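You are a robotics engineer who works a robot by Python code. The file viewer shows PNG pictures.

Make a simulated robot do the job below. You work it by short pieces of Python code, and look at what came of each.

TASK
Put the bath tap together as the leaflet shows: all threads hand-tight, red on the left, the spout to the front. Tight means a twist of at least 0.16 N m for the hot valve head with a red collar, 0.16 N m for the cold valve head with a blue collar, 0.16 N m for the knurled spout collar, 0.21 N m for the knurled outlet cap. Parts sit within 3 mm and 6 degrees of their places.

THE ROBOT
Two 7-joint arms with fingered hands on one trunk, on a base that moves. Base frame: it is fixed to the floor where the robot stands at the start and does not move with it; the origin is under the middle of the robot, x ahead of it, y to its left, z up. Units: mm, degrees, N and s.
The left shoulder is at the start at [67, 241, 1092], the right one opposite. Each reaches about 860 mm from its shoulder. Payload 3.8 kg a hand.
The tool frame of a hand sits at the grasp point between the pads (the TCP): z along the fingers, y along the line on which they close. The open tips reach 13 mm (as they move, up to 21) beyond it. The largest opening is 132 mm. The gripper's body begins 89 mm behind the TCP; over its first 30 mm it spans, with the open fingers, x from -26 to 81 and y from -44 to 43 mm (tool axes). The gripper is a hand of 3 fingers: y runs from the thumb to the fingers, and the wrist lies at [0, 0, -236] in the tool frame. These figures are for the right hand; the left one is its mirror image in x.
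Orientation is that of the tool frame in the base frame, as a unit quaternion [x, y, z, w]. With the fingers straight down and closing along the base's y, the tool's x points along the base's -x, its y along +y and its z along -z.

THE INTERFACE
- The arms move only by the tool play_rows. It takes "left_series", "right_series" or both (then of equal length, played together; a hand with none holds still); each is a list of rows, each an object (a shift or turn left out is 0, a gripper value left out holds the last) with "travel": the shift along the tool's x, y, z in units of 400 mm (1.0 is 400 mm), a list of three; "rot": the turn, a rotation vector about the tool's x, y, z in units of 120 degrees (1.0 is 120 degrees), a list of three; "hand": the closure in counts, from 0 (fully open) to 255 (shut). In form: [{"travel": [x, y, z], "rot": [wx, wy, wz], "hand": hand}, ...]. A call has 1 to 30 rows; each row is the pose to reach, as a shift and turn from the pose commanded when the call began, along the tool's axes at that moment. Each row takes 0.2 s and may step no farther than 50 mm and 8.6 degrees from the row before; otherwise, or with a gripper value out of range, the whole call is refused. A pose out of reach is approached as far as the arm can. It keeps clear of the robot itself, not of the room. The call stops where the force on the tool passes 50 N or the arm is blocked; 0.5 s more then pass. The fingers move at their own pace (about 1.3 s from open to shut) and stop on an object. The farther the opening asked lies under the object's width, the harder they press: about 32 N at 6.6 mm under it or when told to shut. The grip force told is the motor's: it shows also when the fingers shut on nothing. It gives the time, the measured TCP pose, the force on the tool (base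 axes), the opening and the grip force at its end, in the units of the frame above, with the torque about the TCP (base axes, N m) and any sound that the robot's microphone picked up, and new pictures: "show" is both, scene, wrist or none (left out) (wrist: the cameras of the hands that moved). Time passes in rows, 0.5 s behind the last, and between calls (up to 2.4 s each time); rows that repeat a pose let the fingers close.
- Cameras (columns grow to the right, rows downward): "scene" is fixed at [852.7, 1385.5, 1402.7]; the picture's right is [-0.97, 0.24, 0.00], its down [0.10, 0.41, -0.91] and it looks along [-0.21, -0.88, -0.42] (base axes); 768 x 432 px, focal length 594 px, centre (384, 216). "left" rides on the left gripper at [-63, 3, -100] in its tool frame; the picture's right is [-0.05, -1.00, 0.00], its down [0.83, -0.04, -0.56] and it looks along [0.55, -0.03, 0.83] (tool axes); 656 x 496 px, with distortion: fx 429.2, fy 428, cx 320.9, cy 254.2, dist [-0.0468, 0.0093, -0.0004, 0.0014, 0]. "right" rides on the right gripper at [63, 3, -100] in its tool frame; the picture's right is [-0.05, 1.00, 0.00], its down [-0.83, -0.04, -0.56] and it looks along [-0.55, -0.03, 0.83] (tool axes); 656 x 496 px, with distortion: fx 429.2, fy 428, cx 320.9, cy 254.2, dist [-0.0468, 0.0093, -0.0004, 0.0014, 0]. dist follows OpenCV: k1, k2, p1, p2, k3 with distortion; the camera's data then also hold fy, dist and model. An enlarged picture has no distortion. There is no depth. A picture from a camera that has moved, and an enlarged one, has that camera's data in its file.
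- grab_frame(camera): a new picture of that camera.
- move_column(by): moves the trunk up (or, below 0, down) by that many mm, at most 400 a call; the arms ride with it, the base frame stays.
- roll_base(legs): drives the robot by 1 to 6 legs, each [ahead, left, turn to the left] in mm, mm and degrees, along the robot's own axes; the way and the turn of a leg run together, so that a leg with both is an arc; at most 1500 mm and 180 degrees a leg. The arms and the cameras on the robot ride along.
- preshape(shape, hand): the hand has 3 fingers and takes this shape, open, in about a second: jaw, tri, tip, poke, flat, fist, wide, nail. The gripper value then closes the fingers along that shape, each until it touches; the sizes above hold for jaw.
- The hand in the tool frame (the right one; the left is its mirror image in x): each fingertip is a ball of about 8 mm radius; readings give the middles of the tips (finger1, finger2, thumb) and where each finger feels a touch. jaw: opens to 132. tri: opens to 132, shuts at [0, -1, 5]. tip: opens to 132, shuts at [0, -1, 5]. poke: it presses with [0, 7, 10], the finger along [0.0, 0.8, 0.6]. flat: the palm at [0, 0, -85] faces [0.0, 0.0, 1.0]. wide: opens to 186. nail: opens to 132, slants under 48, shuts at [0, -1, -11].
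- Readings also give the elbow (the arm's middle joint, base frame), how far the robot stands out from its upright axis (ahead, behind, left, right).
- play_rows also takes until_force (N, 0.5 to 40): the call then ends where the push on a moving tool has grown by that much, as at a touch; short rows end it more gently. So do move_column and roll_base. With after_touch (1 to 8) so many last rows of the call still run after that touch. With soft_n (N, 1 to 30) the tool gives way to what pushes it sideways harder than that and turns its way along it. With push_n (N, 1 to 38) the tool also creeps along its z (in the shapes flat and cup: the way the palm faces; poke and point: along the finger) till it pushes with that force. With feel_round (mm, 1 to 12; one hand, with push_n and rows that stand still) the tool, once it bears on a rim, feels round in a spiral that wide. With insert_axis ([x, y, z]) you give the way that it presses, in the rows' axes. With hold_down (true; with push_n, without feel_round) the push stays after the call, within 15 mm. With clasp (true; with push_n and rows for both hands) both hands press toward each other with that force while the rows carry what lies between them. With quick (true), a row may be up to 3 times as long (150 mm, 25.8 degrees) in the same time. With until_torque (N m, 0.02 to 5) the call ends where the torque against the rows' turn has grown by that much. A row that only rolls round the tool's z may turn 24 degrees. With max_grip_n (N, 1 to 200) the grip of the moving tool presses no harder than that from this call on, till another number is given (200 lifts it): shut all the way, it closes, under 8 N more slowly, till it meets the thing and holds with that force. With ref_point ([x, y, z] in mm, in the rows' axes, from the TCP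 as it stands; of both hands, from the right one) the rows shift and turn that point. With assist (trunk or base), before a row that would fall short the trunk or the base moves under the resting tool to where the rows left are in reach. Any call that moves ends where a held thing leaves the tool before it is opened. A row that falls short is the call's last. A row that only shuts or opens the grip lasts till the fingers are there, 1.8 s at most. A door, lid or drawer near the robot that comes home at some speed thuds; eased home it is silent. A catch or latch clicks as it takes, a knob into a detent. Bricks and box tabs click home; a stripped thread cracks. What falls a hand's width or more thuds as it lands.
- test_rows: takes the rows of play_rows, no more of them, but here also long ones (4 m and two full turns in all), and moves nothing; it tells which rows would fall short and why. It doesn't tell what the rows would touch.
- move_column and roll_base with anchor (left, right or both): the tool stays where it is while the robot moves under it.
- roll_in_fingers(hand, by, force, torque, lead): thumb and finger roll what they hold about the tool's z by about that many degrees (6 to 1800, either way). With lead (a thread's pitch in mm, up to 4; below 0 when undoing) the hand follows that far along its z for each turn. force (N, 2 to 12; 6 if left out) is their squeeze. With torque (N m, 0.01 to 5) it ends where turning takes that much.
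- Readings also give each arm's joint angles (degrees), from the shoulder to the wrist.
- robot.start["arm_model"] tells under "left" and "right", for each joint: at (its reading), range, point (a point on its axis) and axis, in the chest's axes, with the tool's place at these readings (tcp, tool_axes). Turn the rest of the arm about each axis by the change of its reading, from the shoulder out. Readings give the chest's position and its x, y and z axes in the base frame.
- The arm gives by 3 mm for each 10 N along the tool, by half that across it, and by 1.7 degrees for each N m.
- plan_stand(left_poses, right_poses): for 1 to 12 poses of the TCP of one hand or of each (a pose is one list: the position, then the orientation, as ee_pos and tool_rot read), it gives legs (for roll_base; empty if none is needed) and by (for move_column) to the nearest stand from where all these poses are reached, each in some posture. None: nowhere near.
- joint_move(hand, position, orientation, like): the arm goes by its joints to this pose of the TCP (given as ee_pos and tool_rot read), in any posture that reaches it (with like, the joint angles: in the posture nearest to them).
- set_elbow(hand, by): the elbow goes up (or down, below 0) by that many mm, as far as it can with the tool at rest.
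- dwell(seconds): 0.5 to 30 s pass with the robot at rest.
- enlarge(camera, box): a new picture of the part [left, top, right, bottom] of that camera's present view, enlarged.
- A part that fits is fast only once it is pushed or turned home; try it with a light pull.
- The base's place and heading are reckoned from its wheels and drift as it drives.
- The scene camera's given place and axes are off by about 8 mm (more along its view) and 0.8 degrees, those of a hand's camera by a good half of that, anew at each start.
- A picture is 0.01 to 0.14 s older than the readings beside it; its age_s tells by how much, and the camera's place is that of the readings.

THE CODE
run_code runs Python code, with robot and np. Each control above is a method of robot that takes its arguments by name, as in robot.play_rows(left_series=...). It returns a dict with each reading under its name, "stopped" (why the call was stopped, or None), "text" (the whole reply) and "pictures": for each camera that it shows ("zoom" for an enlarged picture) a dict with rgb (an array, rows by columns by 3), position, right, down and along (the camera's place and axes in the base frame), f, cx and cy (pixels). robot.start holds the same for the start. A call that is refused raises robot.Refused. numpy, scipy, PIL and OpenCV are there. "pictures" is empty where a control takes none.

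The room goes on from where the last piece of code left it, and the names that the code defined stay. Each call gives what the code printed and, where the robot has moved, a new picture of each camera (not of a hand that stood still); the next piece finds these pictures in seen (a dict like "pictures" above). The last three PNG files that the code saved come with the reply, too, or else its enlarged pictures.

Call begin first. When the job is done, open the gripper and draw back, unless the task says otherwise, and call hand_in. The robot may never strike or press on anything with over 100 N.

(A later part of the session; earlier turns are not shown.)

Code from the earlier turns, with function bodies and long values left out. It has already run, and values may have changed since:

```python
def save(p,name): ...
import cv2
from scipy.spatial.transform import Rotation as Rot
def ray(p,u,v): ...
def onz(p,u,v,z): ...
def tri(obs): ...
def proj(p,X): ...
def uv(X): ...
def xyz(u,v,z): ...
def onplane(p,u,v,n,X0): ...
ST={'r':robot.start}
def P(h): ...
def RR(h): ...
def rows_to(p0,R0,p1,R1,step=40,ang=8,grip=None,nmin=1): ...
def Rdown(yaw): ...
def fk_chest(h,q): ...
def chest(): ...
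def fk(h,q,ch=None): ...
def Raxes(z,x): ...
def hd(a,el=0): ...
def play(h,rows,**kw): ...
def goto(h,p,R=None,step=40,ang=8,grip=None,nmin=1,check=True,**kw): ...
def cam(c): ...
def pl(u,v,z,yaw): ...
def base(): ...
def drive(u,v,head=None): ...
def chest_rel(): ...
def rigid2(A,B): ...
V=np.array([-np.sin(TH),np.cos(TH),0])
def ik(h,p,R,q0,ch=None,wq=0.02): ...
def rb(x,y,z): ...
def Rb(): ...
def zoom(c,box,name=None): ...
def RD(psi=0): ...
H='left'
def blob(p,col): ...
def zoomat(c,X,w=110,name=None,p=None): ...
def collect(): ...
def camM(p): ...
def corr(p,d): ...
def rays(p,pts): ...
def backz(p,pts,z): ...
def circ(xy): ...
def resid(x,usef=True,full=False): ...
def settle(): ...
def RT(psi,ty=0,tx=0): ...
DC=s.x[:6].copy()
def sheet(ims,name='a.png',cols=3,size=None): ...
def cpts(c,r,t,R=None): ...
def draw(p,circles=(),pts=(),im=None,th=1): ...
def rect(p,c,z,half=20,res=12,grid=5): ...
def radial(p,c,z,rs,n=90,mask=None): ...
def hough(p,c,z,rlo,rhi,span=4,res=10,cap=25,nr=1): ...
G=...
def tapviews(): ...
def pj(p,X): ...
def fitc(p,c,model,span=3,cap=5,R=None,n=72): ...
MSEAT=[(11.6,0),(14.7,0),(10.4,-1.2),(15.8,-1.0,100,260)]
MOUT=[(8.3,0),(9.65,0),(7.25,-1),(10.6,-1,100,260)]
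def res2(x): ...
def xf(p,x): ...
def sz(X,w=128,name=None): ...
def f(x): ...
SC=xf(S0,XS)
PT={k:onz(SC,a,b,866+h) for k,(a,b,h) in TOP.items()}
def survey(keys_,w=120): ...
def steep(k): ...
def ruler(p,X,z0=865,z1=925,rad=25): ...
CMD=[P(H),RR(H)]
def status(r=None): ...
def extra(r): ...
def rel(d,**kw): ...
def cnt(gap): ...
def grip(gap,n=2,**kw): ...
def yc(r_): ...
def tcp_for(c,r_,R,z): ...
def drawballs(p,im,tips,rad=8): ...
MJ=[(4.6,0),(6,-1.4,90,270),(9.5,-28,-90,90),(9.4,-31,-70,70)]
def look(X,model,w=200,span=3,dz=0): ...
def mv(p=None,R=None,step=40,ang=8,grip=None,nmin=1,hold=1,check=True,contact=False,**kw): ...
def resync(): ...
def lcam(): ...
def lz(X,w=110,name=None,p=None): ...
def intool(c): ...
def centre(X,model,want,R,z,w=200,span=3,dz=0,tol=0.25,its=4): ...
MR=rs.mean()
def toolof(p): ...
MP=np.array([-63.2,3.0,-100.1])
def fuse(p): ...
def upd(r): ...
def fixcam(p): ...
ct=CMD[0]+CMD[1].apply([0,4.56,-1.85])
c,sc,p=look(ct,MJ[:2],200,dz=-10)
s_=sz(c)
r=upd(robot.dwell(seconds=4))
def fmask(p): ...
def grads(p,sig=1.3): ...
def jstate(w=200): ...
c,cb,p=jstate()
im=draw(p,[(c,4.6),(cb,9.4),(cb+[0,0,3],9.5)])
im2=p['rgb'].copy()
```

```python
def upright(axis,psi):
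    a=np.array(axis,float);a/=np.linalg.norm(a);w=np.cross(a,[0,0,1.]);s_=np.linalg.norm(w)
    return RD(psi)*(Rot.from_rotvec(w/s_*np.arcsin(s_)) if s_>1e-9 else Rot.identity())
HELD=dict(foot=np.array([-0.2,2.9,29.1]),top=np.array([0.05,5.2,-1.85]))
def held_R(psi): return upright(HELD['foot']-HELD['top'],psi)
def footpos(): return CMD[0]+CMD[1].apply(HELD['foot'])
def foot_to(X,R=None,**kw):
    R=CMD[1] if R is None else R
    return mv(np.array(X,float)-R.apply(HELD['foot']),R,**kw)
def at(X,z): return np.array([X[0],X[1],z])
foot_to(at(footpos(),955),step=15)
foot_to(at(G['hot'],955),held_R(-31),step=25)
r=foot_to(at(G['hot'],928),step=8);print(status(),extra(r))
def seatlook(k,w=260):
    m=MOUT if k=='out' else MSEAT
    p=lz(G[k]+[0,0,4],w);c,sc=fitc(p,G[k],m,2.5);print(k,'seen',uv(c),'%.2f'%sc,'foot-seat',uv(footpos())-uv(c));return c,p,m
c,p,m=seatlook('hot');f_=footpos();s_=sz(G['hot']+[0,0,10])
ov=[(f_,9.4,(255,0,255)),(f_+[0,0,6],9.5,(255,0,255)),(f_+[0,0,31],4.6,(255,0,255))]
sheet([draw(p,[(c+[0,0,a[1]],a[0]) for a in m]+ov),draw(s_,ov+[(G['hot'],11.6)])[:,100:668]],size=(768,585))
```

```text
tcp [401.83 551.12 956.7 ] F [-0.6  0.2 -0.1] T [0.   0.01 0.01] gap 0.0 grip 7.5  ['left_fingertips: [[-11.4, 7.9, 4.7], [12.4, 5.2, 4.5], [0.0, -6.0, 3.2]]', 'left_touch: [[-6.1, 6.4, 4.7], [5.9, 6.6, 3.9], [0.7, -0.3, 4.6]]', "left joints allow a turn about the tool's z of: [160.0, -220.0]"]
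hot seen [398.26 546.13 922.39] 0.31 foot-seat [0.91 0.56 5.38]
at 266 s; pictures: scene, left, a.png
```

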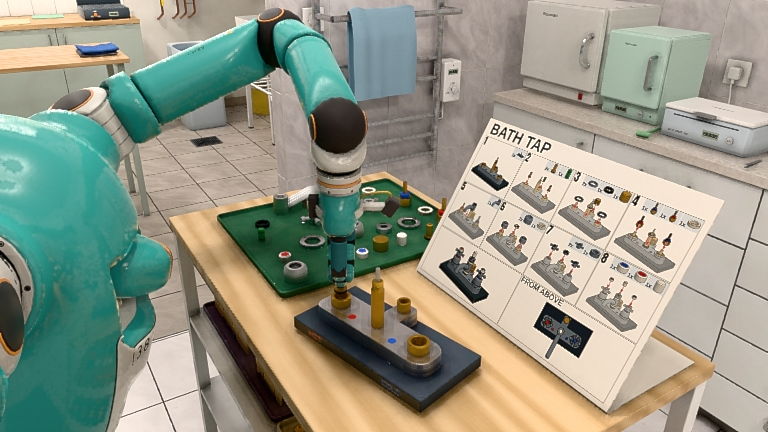

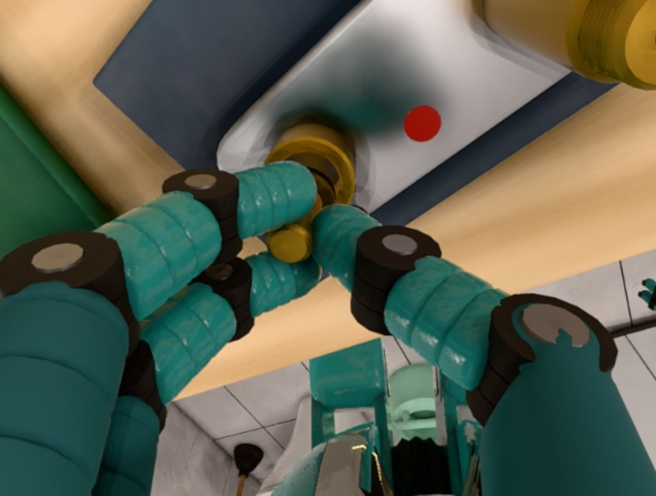

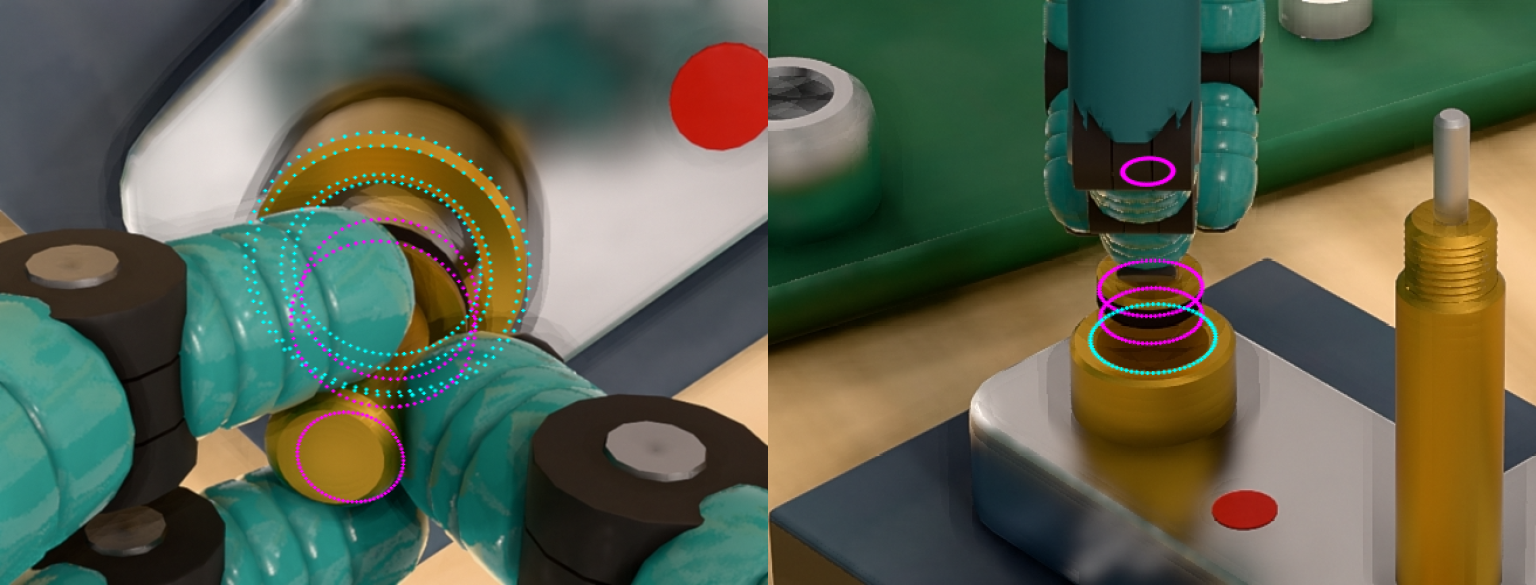

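```python
def crop(p,X,half=20,out=600):
    q=dict(p);q.pop('gx',None);q.pop('gy',None)
    u,v=pj(p,X);s=half*p['f']/((np.array(X)-p['position'])@p['along']);k=out/(2*s)
    M=np.array([[k,0,out/2-k*u],[0,k,out/2-k*v]])
    q['rgb']=cv2.warpAffine(np.ascontiguousarray(p['rgb']),M,(out,out),flags=cv2.INTER_CUBIC);q['f']=p['f']*k;q['cx']=p['cx']*k+M[0,2];q['cy']=p['cy']*k+M[1,2]
    return q
a=crop(s_,f_,22);p=lz(f_+[0,0,10],170);b=crop(p,f_+[0,0,10],24)
sheet([a,b,draw(a,ov+[(G['hot'],11.6)]),draw(b,ov+[(c,11.6),(c,14.7)])],cols=2)
```

```text
at 266 s; pictures: a.png
```

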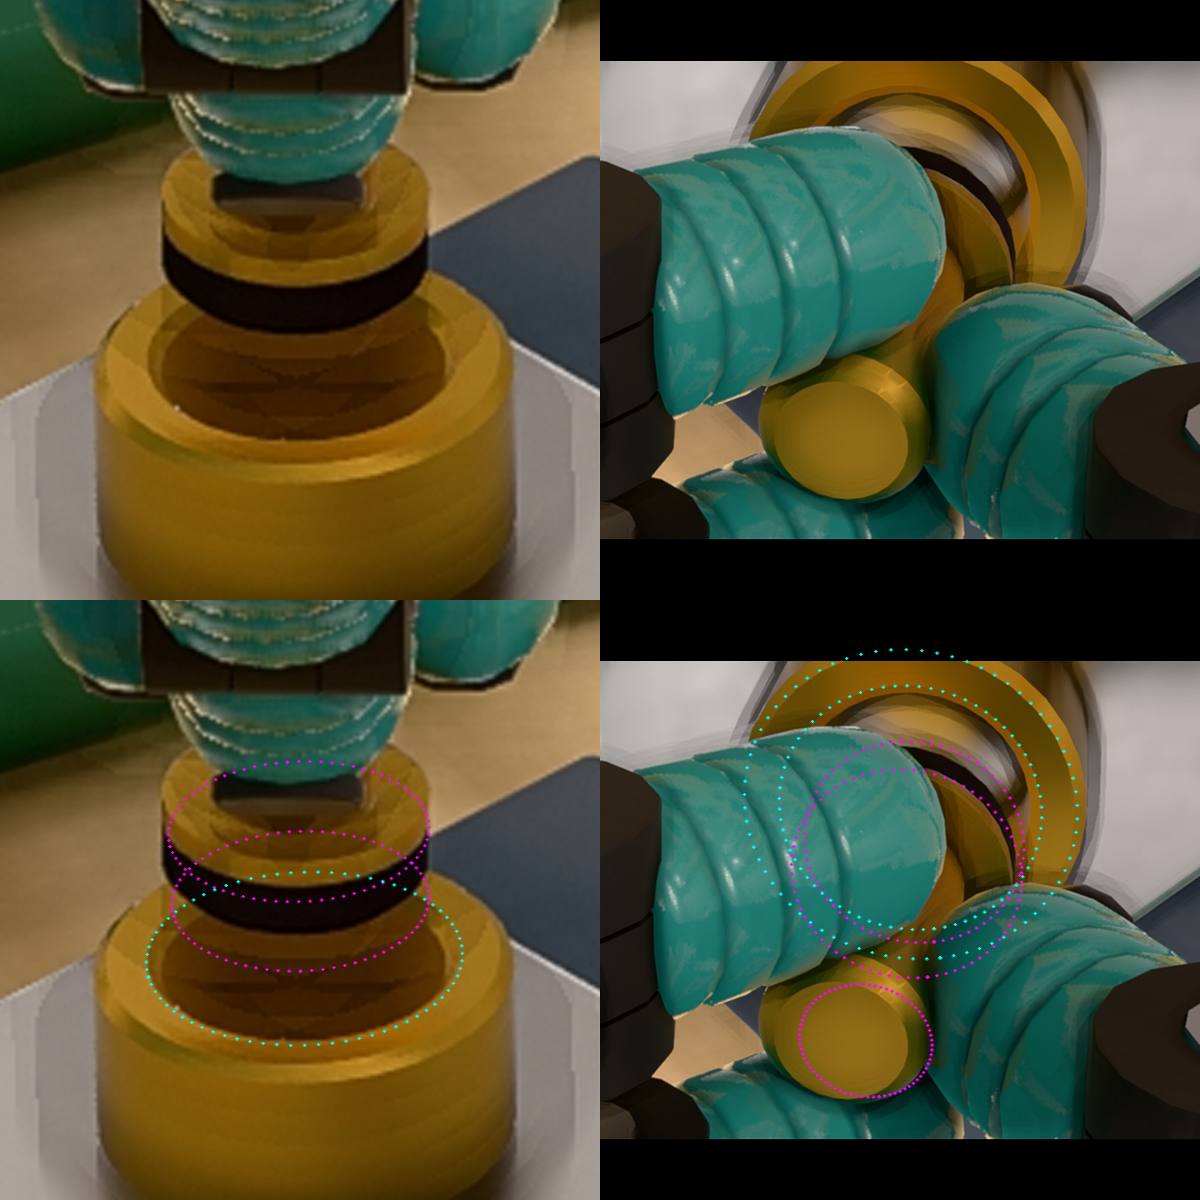

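```python
xt=RD(-31).apply([1,0,0]);yt=RD(-31).apply([0,1,0])
rel(-0.6*xt)
r=rel([0,0,-14],step=3,until_force=3);print(status(),uv(footpos()))
if not r['stopped']:
    r=rel([0,0,-9],step=1,until_force=2.5);print(status(),uv(footpos()),extra(r))
s_=sz(G['hot']+[0,0,10]);p=lz(G['hot']+[0,0,10],260)
sheet([crop(s_,G['hot']+[0,0,8],30),crop(p,G['hot']+[0,0,8],30)])
```

```text
tcp [400.85 551.97 946.7 ] F [ 0.1 -0.2  0.4] T [ 0.01 -0.01  0.  ] gap 0.1 grip 6.5 STOP: stopped in row 5 (left hand): the force on the tool changed by as much as was asked; the commanded pose now lies on the row's line, as far along as the tool got [398.28 547.45 917.92]
at 268 s; pictures: scene, left, a.png
```

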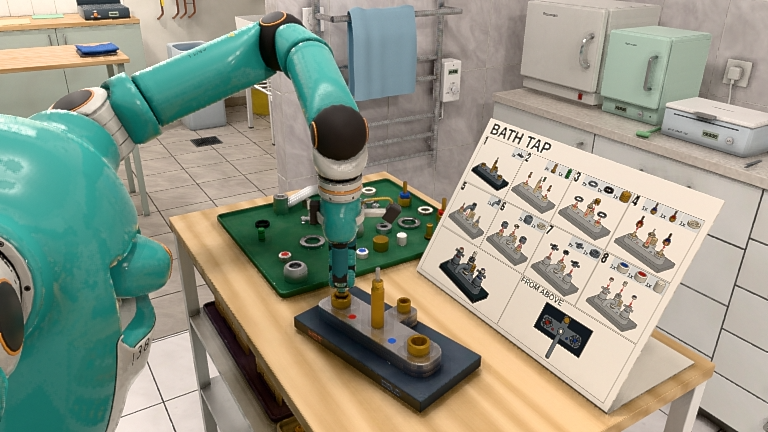

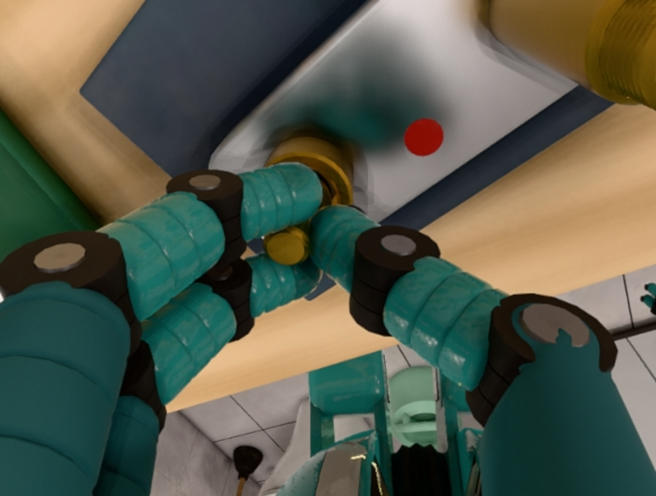

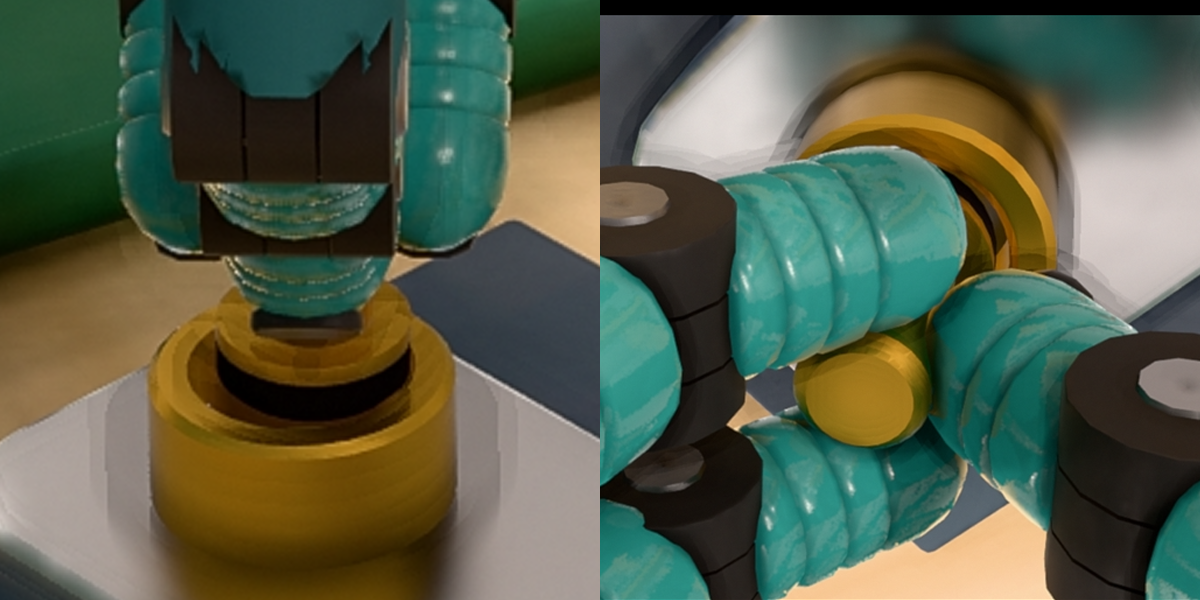

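```python
def multifit(ps,c,model,span=(3,3,2),Rm=None,cap=5,n=120,st=0.25):
    """fit a 3D shift of a stack of circles in several pictures. model: per picture a list of (r,dz,a0,a1)"""
    c=np.array(c,float);pre=[]
    for p,mod in zip(ps,model):
        d=np.array(p['position'])-c
        if Rm is not None: d=Rm.T@d
        a0=np.arctan2(d[1],d[0]);Xs=[];Ts=[]
        for m in mod:
            lo,hi=(m[2],m[3]) if len(m)>2 else (0,360)
            t=a0+np.radians(np.arange(lo,hi,360/n));o=np.array([0,0,m[1]]);A=cpts(o,m[0],t);B=cpts(o,m[0],t+0.01)
            if Rm is not None: A=A@Rm.T;B=B@Rm.T
            Xs.append(A);Ts.append(B)
        Xs=np.vstack(Xs);tg=pj(p,c+np.vstack(Ts))-pj(p,c+Xs);nn=np.stack([tg[:,1],-tg[:,0]],1);nn/=np.linalg.norm(nn,axis=1,keepdims=True)
        pre.append((p,Xs,nn,grads(p)))
    def sc(offs):
        tot=0
        for p,Xs,nn,(gx,gy) in pre:
            q=pj(p,c+offs[:,None,:]+Xs[None]).astype(np.float32)
            g=cv2.remap(gx,q[...,0],q[...,1],cv2.INTER_LINEAR)*nn[None,:,:1]+cv2.remap(gy,q[...,0],q[...,1],cv2.INTER_LINEAR)*nn[None,:,1:]
            g=np.linalg.norm(g,axis=2);tot=tot+(g/(g+cap)).mean(1)
        return tot/len(pre)
    best=np.zeros(3)
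    for s_,sp in ((st,span),(st/4,[min(st,a) for a in span])):
        gs=[np.arange(-a,a+1e-6,s_) for a in sp];offs=best+np.stack(np.meshgrid(*gs),-1).reshape(-1,3)
        v=np.concatenate([sc(offs[i:i+4000]) for i in range(0,len(offs),4000)]);best=offs[np.argmax(v)]
    return c+best,float(v.max())
c,sc=fitc(p,G['hot'],MSEAT,2.5);print(uv(c),sc)
p2=dict(p);p2['position']=p['position']+(G['hot']-c)
tiles=[]
for dx,dy,dz in [(-1,1.5,0)]:
    f_=G['hot']+dx*xt+dy*yt+[0,0,dz]
    ov=[(f_,9.0,(255,0,255)),(f_+[0,0,3.5],9.5,(255,0,255)),(f_+[0,0,6],9.5,(255,0,255)),(G['hot'],11.6)]
    a=crop(s_,G['hot']+[0,0,2],18);b=crop(p2,G['hot']+[0,0,2],18)
    tiles+=[a,b,draw(a,ov),draw(b,ov)]
sheet(tiles,cols=2);print(extra(ST['r']))
```

```text
[398.21 546.28 922.39] 0.21860397050274483
['left_fingertips: [[-11.8, 7.6, 3.9], [12.4, 5.2, 4.5], [0.0, -6.0, 3.2]]', 'left_touch: [[-5.2, 7.5, 3.9], [5.1, 6.6, 3.1], [0.5, 1.3, 3.2]]', "left joints allow a turn about the tool's z of: [160.0, -230.0]", "stopped in row 5 (left hand): the force on the tool changed by as much as was asked; the commanded pose now lies on the row's line, as far along as the tool got"]
at 268 s; pictures: a.png
```

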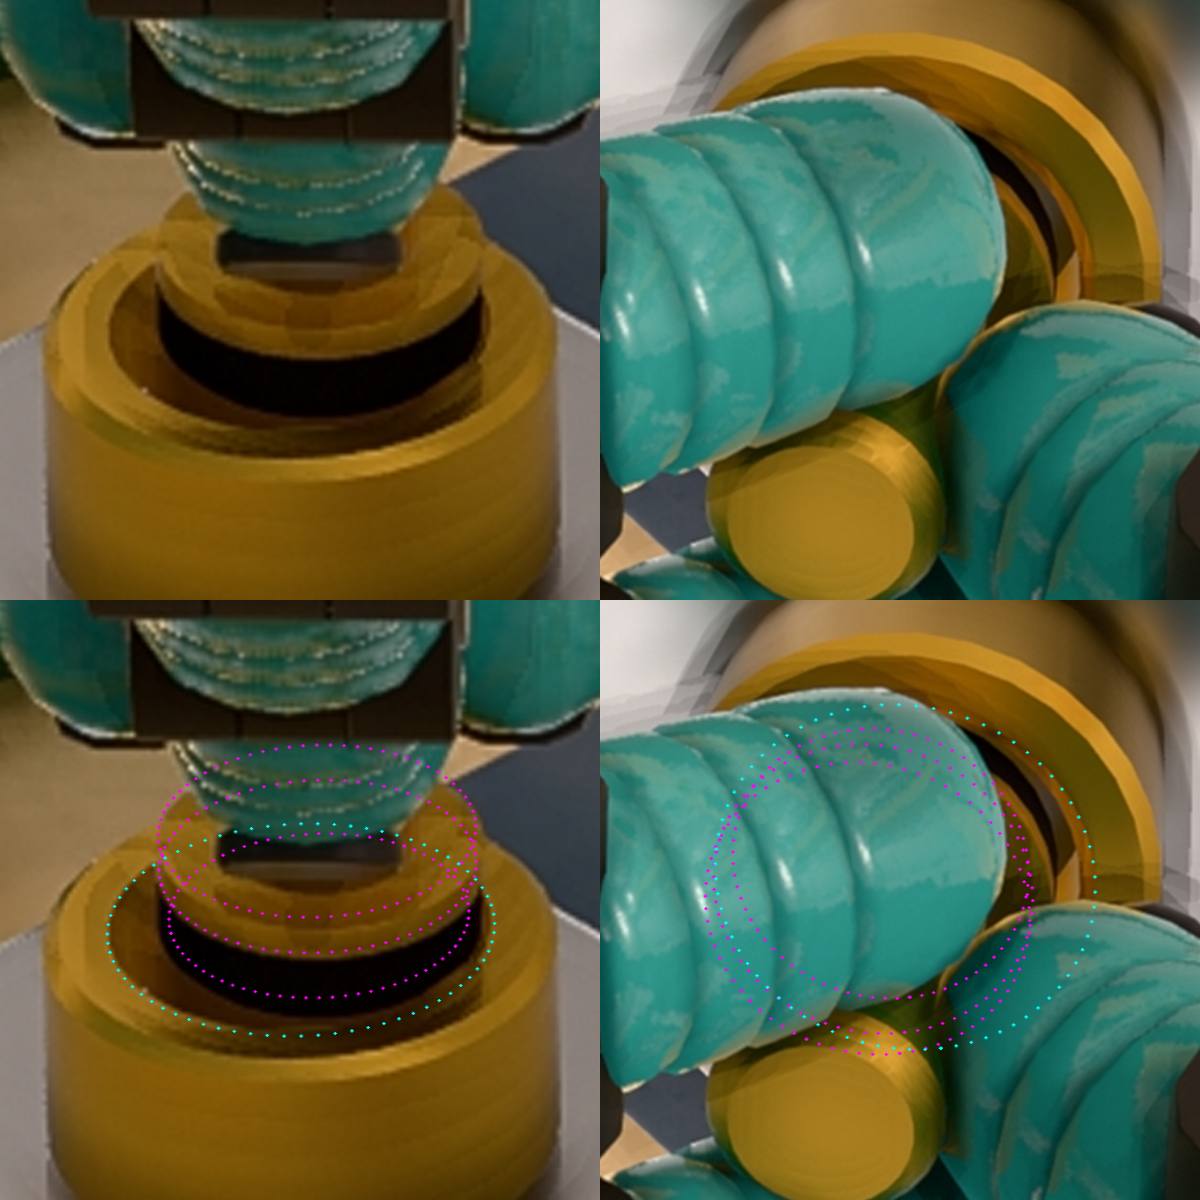

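```python
r=rel(1.2*xt+[0,0,0.5]);print(status())
a=crop(sz(G['hot']+[0,0,10]),G['hot']+[0,0,2],18)
r=rel([0,0,-5],step=1,until_force=2.5);print(status(),uv(footpos()))
s_=sz(G['hot']+[0,0,10]);p=lz(G['hot']+[0,0,10],260)
sheet([a,crop(s_,G['hot']+[0,0,2],18),crop(p,G['hot']+[0,0,8],24)])
```

```text
tcp [401.33 550.55 948.1 ] F [0.3 0.4 0.7] T [-0.01  0.02  0.01] gap 0.1 grip 7.2 
tcp [401.09 553.68 942.4 ] F [ 0.1  0.  -1.2] T [-0.01 -0.02  0.02] gap 0.1 grip 7.3  [398.84 547.56 914.14]
at 270 s; pictures: scene, left, a.png
```

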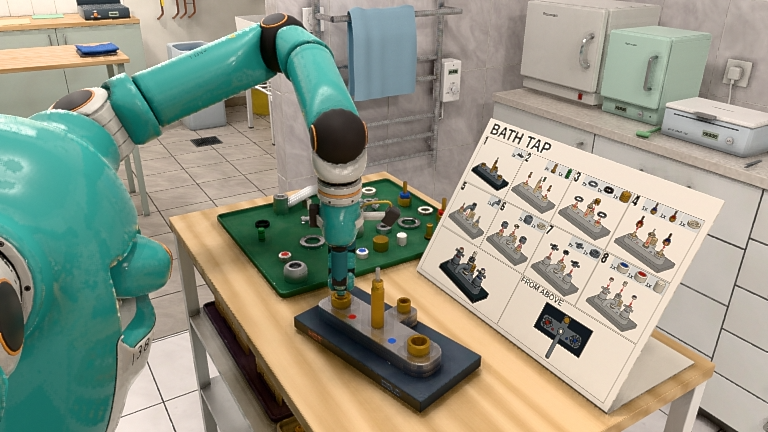

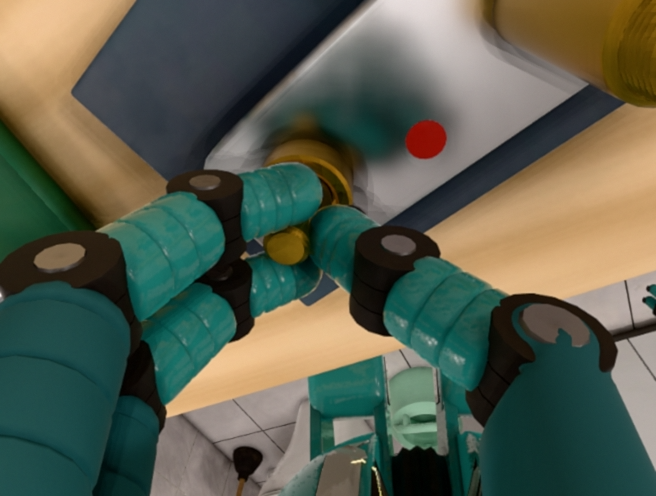

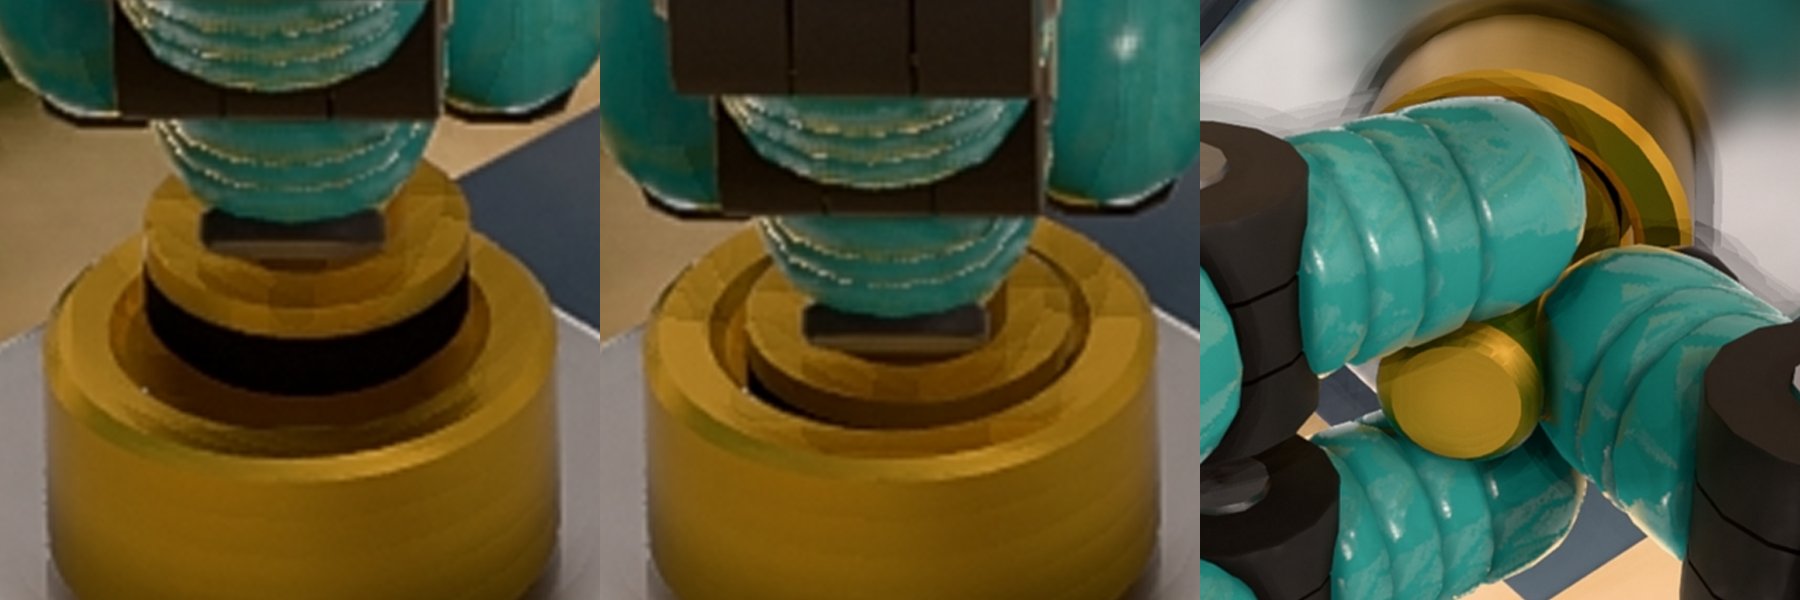

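```python
r=rel([0,0,-10],step=1,until_force=2.5);print(status(),uv(footpos()),extra(r))
s_=sz(G['hot']+[0,0,10]);p=lz(G['hot']+[0,0,10],260)
sheet([crop(s_,G['hot']+[0,0,2],22),crop(p,G['hot']+[0,0,8],24)])
```

```text
tcp [402.18 551.53 935.  ] F [0.4 0.7 2.1] T [ 0.04  0.   -0.03] gap 0.2 grip 7.3 STOP: stopped in row 9 (left hand): the force on the tool changed by as much as was asked; the commanded pose now lies on the row's line, as far along as the tool got [399.61 547.02 906.22] ['left_fingertips: [[-11.8, 7.6, 3.9], [12.4, 5.2, 4.5], [0.0, -6.0, 3.2]]', 'left_touch: [[-5.8, 7.8, 4.2], [6.7, 7.0, 2.3], [-1.1, 0.2, 4.9]]', "left joints allow a turn about the tool's z of: [160.0, -220.0]", "stopped in row 9 (left hand): the force on the tool changed by as much as was asked; the commanded pose now lies on the row's line, as far along as the tool got"]
at 273 s; pictures: scene, left, a.png
```

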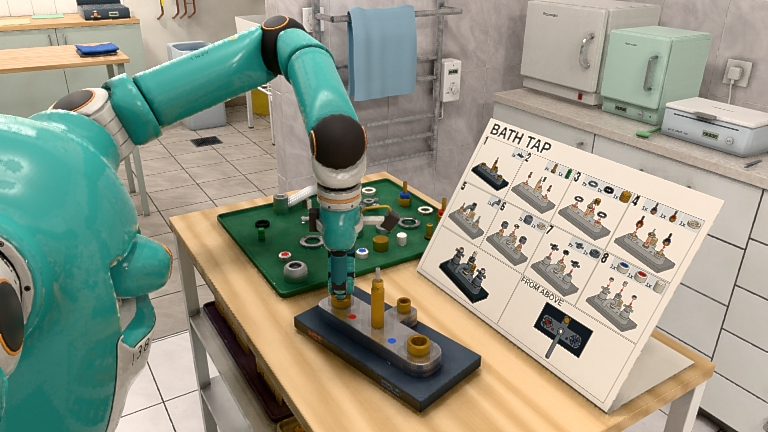

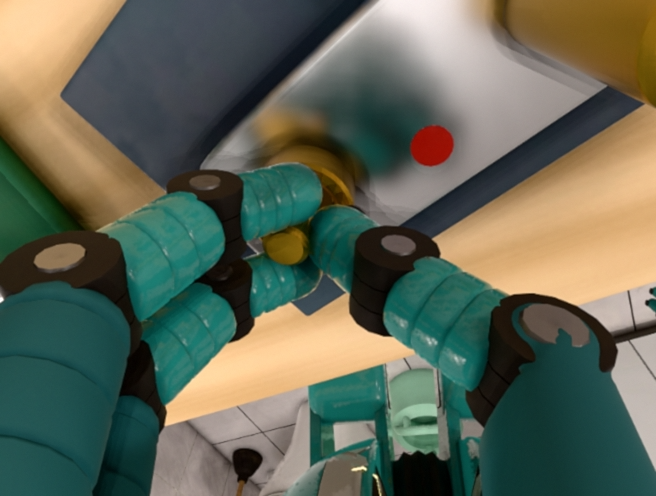

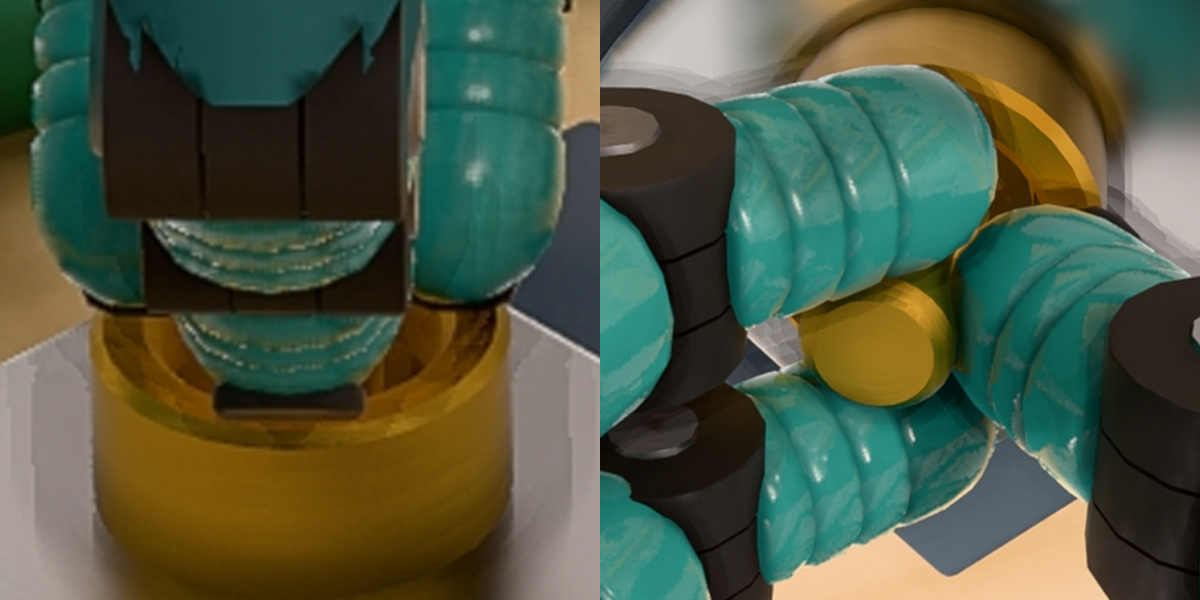

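```python
r=rel([0,0,0.8])
for g in (245,235,225,205):
    r=play(H,[{'hand':g}]*2);print(status(),extra(r)[1:3])
r=rel([0,0,30],step=10)
def check_part(X,model,w=200,dz=0,half=24):
    p=lz(np.array(X)+[0,0,dz],w);s_=sz(np.array(X)+[0,0,dz]);return p,s_
X=at(G['hot'],939.3);p=lz(X-[0,0,10],220);s_=sz(X-[0,0,10])
c,sc=fitc(p,G['hot'],MSEAT,2.5);p['position']=p['position']+(G['hot']-c);print(uv(c),sc)
ov=[(X,4.6,(255,0,255)),(G['hot'],11.6)]
sheet([draw(crop(s_,X-[0,0,12],24),ov),draw(crop(p,X-[0,0,12],24),ov)])
```

```text
tcp [402.59 551.82 936.1 ] F [ 0.5  2.1 -0.1] T [-0.01 -0.01  0.  ] gap 5.9 grip 0.0  ['left_fingertips: [[-12.6, 10.7, 5.3], [12.1, 10.4, 4.6], [0.2, -11.9, 4.0]]', 'left_touch: [[-6.1, 11.1, 4.7], [5.4, 10.7, 4.1], -]']
tcp [402.33 551.38 935.9 ] F [-1.   0.5 -0.8] T [ 0.   -0.02  0.  ] gap 10.5 grip 0.0  ['left_fingertips: [[-12.5, 15.4, 5.8], [11.9, 15.9, 6.0], [0.2, -13.9, 3.8]]', 'left_touch: [[-4.9, 13.6, 5.0], [6.0, 16.5, 3.8], -]']
tcp [402.46 551.44 935.9 ] F [ 0.6 -0.4 -0.2] T [ 0.04  0.   -0.03] gap 16.3 grip 0.1  ['left_fingertips: [[-12.2, 16.6, 5.1], [12.3, 15.5, 5.0], [0.6, -17.0, 4.6]]', 'left_touch: [[-5.0, 15.4, 5.0], [5.9, 16.2, 2.7], -]']
tcp [402.43 551.34 936.  ] F [ 0.1  0.8 -1.1] T [-0.01  0.    0.  ] gap 26.1 grip 0.1  ['left_fingertips: [[-11.8, 21.3, 5.8], [12.1, 21.3, 5.1], [-0.3, -21.6, 4.7]]', "left joints allow a turn about the tool's z of: [160.0, -220.0]"]
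[399.08 546.24 922.39] 0.4622444779286786
at 279 s; pictures: scene, left, a.png
```

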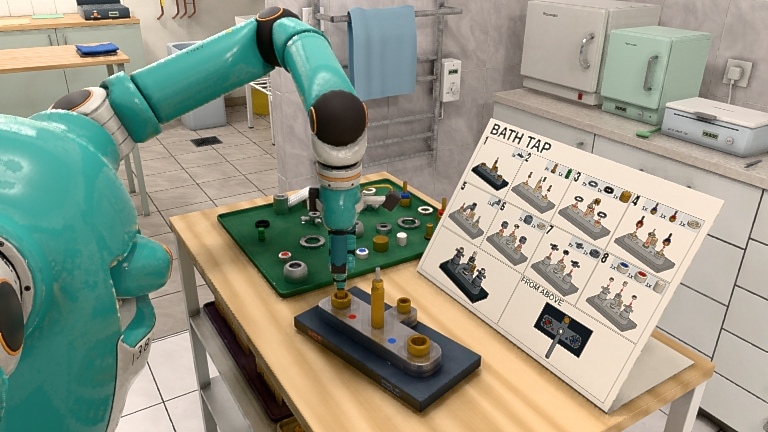

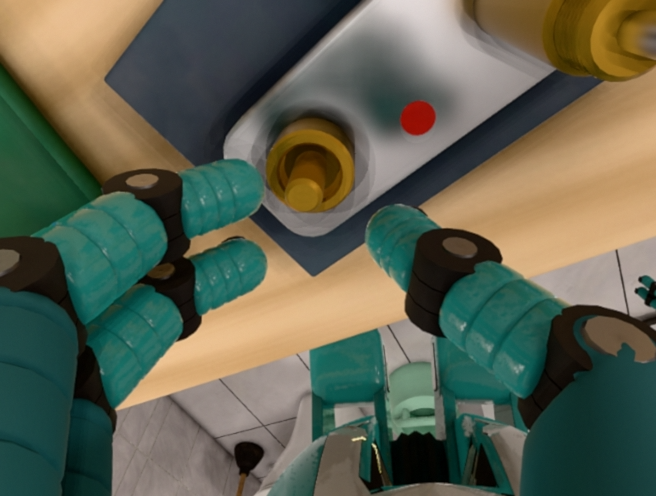

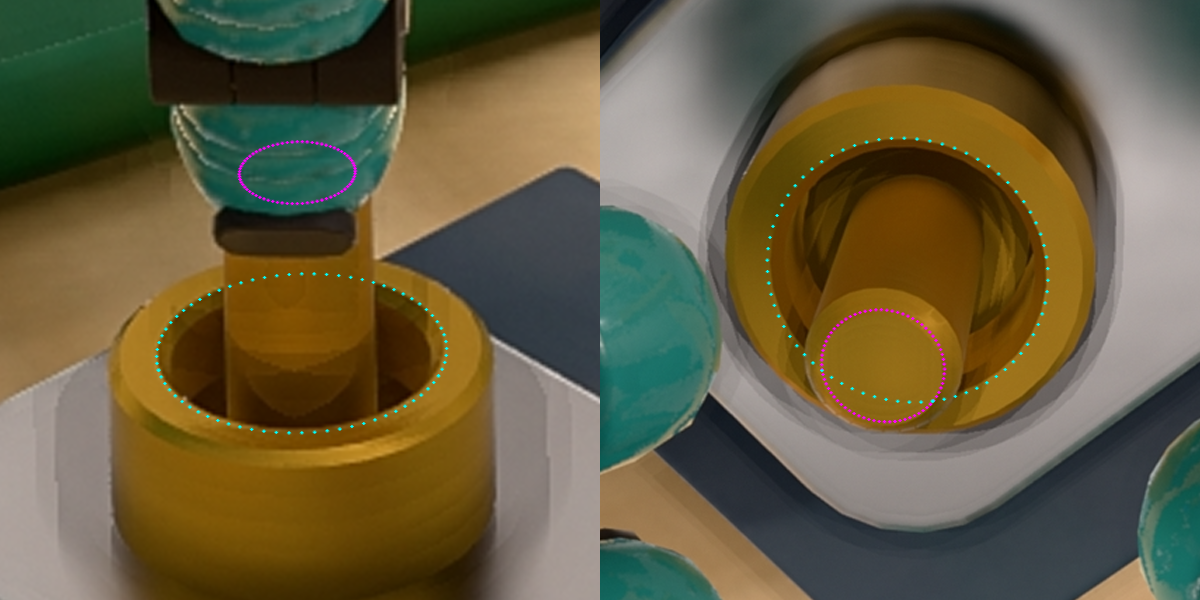

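```python
lb=onz(SC,417,269,863);print('leaflet',uv(lb),uv(onplane(SC,492,118,V,lb)))
def hover(k,psi,r_,gap,z,zt=990,yoff=None):
    R=RD(psi)
    if CMD[0][2]<zt: rel([0,0,zt-CMD[0][2]],step=25)
    p=at(PT[k],zt)-R.apply([0,yc(r_) if yoff is None else yoff,0])
    mv(at(p,max(zt,CMD[0][2])),R,grip=int(cnt(gap)))
    return mv(at(p,z),R,step=20)
rel([0,0,1010-CMD[0][2]],step=25)
mv(xyz(300,380,1010),RD(0))
r=hover('j1',60,6,28,915);print(status(),r['left_joint angles'])
c,p=centre(PT['j1'],MJ,(0,4),RD(60),913,dz=-10,tol=0.5)
sheet([draw(p,[(c+[0,0,m[1]],m[0]) for m in MJ])])
```

```text
leaflet [195.98 458.47 863.  ] [  46.24  458.47 1124.95]
tcp [109.8  375.42 914.1 ] F [-0.4 -0.1 -0.1] T [0.03 0.02 0.01] gap 28.0 grip 0.0  [114.7, 59.4, -101.2, 60.1, -67.7, 78.7, 11.2]
 seen [110.6  376.31 896.5 ] score 0.67 in tool [ 1.4   0.57 17.39] move [-3.08  2.13 -0.89]
 seen [110.38 375.24 896.5 ] score 0.66 in tool [-1.62  4.93 16.76] move [ 0.58 -1.72 -0.27]
 seen [111.42 376.48 896.5 ] score 0.68 in tool [ 1.5   4.88 16.23] move [1.16 1.25 0.27]
 seen [110.59 375.9  896.5 ] score 0.67 in tool [-1.15  3.78 16.59] move [-0.45 -1.07 -0.09]
at 287 s; pictures: scene, left, a.png
```

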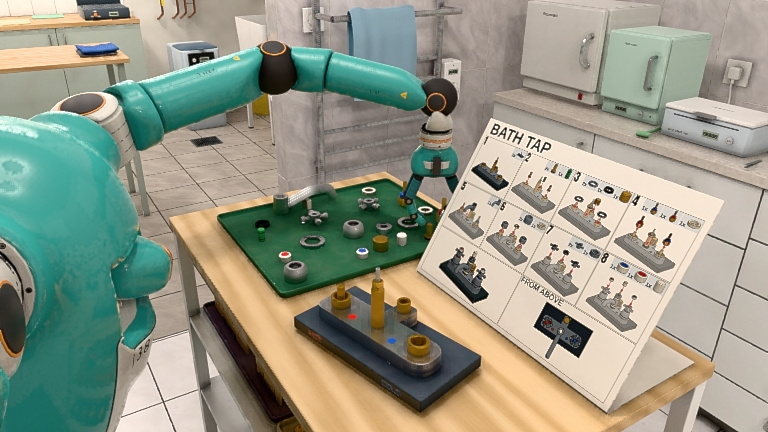

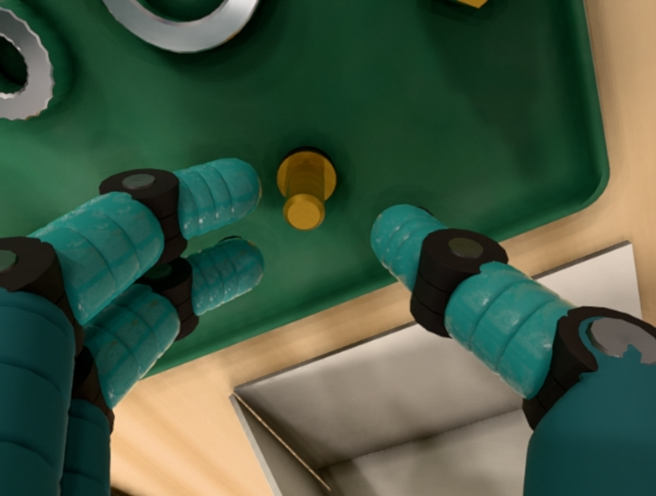

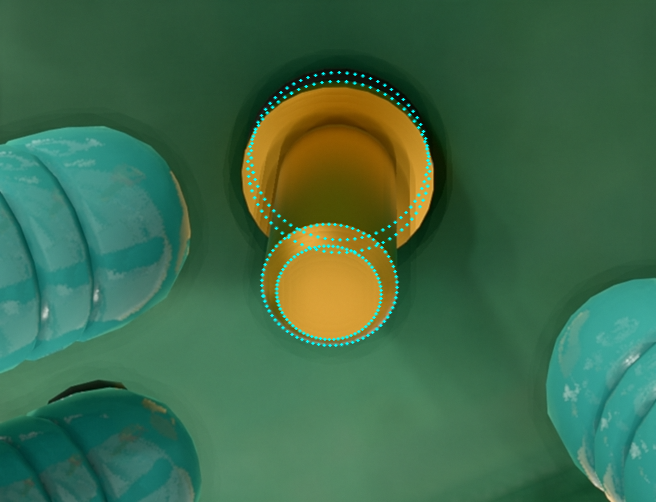

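```python
def raw_intool(X,model,w=200,dz=-10):
    # uses a frozen tool pose so that only the picture counts
    p=zoom('left',[240,130,400,251]);q=dict(p);q['position']=FZ[0]+FZ[1].apply(MP);q['right'],q['down'],q['along']=(FZ[1]*MR).as_matrix().T;q=corr(q,DC)
    c,sc=fitc(q,X,model,4);return FZ[1].inv().apply(c-FZ[0])[:2]
FZ=[CMD[0].copy(),CMD[1]];xt=CMD[1].apply([1,0,0]);yt=CMD[1].apply([0,1,0])
print('start',raw_intool(PT['j1'],MJ))
r=settle();print('settled',raw_intool(PT['j1'],MJ))
for d in [(1.5,0),(-1.5,0),(0,1.5),(0,-1.5),(0.5,0),(0.5,0),(-0.5,0),(-0.5,0)]:
    r=play(H,[{'travel':[d[0]/400,d[1]/400,0]}]*2);s_='%s'%(d,)
    for i in range(4):
        s_+='  %s'%raw_intool(PT['j1'],MJ)
        if i<3: r=settle()
    print(s_)
```

```text
start [0.74 3.8 ]
settled [0.63 3.85]
(1.5, 0)  [-1.09  4.82]  [-0.93  4.73]  [-0.85  4.68]  [-0.85  4.68]
(-1.5, 0)  [0.04 4.8 ]  [0.2  4.71]  [0.2  4.71]  [0.18 4.74]
(0, 1.5)  [0.43 2.6 ]  [0.3  2.69]  [0.21 2.71]  [0.21 2.71]
(0, -1.5)  [0.   3.77]  [0.09 3.75]  [0.15 3.74]  [0.15 3.74]
(0.5, 0)  [0.18 3.73]  [0.15 3.74]  [0.12 3.74]  [0.12 3.74]
(0.5, 0)  [-0.75  3.68]  [-0.96  3.72]  [-0.93  3.72]  [-0.9   3.68]
(-0.5, 0)  [-0.87  3.7 ]  [-0.87  3.68]  [-0.26  3.7 ]  [-0.32  3.71]
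(-0.5, 0)  [0.56 3.8 ]  [0.73 3.74]  [0.73 3.74]  [0.71 3.77]
at 304 s; pictures: scene, 769_zoom.png, 771_zoom.png, 773_zoom.png
```

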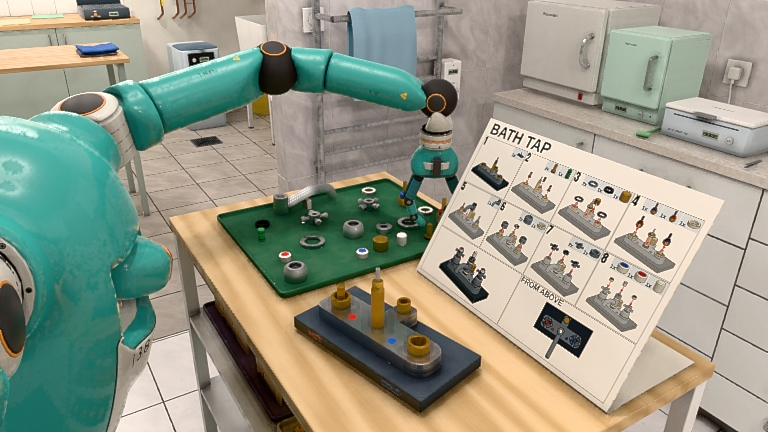

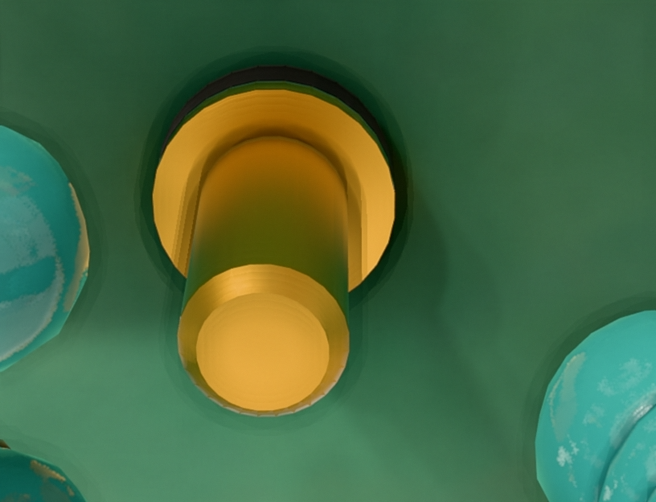

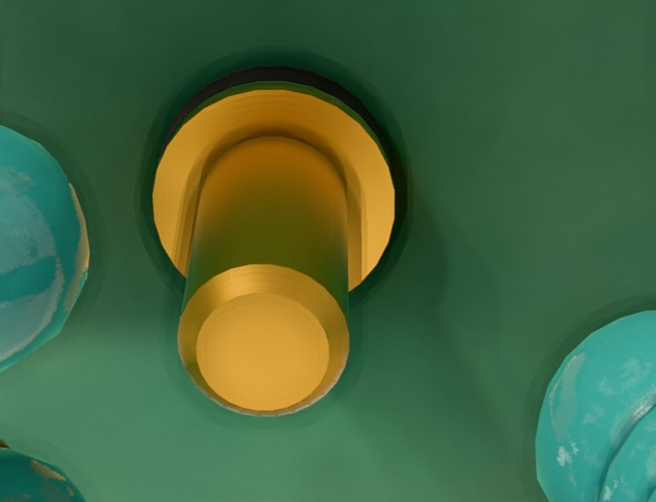

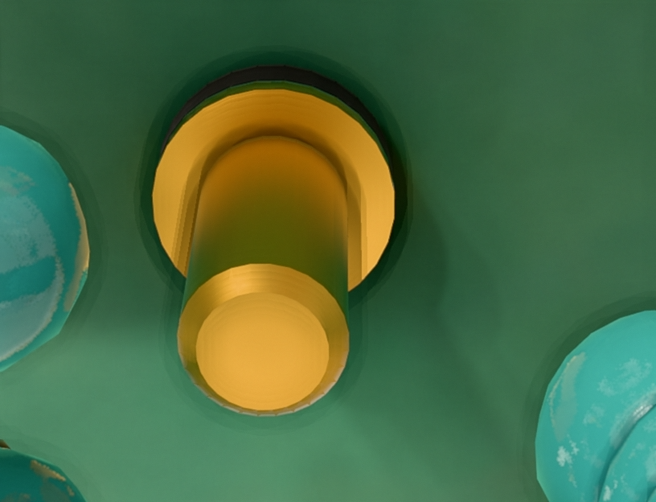

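```python
def centre(X,model,want,R,z,w=200,span=3,dz=0,tol=0.6,its=4,nmin=2):
    cs=[]
    for i in range(its):
        c,sc,p=look(X,model,w,span,dz);t=intool(c);cs.append(c);X=np.mean(cs[-3:],0)
        print(' seen',uv(c),'score %.2f'%sc,'in tool',t)
        if i+1>=nmin and np.linalg.norm(t[:2]-np.array(want))<tol and abs(z-CMD[0][2])<0.8: break
        if i<its-1: mv(at(X,z)-R.apply([want[0],want[1],0]),R)
    return X,p
rel(0.3*xt)
r=rel([0,0,894.3-CMD[0][2]],step=6,until_force=4);print(status())
c,p=centre(PT['j1'],MJ,(0,4.3),RD(60),894.3,w=260,dz=-10,tol=0.7,nmin=1)
r=play(H,[{'hand':255}]*3,max_grip_n=4);print(status(),extra(r))
r=rel([0,0,12],step=4);print(status(),extra(r))
c,cb,p=jstate()
sheet([draw(p,[(c,4.6),(cb,9.4),(cb+[0,0,3],9.5)]),p])
```

```text
tcp [106.23 379.96 893.9 ] F [-0.2 -0.2 -1.2] T [-0.02  0.    0.01] gap 28.0 grip 0.0 
 seen [110.72 375.22 896.5 ] score 0.68 in tool [-0.89  4.88 -2.23]
 seen [111.37 375.39 896.5 ] score 0.67 in tool [ 0.24  5.09 -2.32]
 seen [111.61 375.5  896.5 ] score 0.68 in tool [ 0.31  5.   -2.3 ]
 seen [110.8  376.15 896.5 ] score 0.70 in tool [ 0.5   3.89 -2.09]
tcp [106.65 378.03 894.7 ] F [ 0.8 -0.7  0.8] T [-0.01  0.02 -0.02] gap 0.0 grip 4.0  ['left_mean force: [-0.07, 0.15, 0.12]', 'left_fingertips: [[-12.2, 10.2, 5.9], [12.3, 9.6, 5.4], [-0.2, -7.2, 4.1]]', 'left_touch: [[-6.1, 6.8, 4.9], [6.4, 7.8, 5.0], [0.3, -0.3, 4.8]]', "left joints allow a turn about the tool's z of: [180.0, -170.0]"]
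tcp [109.06 377.35 905.4 ] F [ 0.  -0.6  0.3] T [0.   0.   0.02] gap 0.0 grip 4.0  ['left_fingertips: [[-12.2, 10.2, 5.9], [12.3, 9.6, 5.4], [-0.2, -7.2, 4.1]]', 'left_touch: [[-6.2, 6.6, 6.5], [5.5, 7.4, 4.5], [-0.1, -0.4, 4.9]]', "left joints allow a turn about the tool's z of: [180.0, -170.0]"]
top [ 0.11  6.33 -1.91] 0.66 foot [ 1.71  4.64 29.09] 0.34
at 310 s; pictures: scene, left, a.png
```

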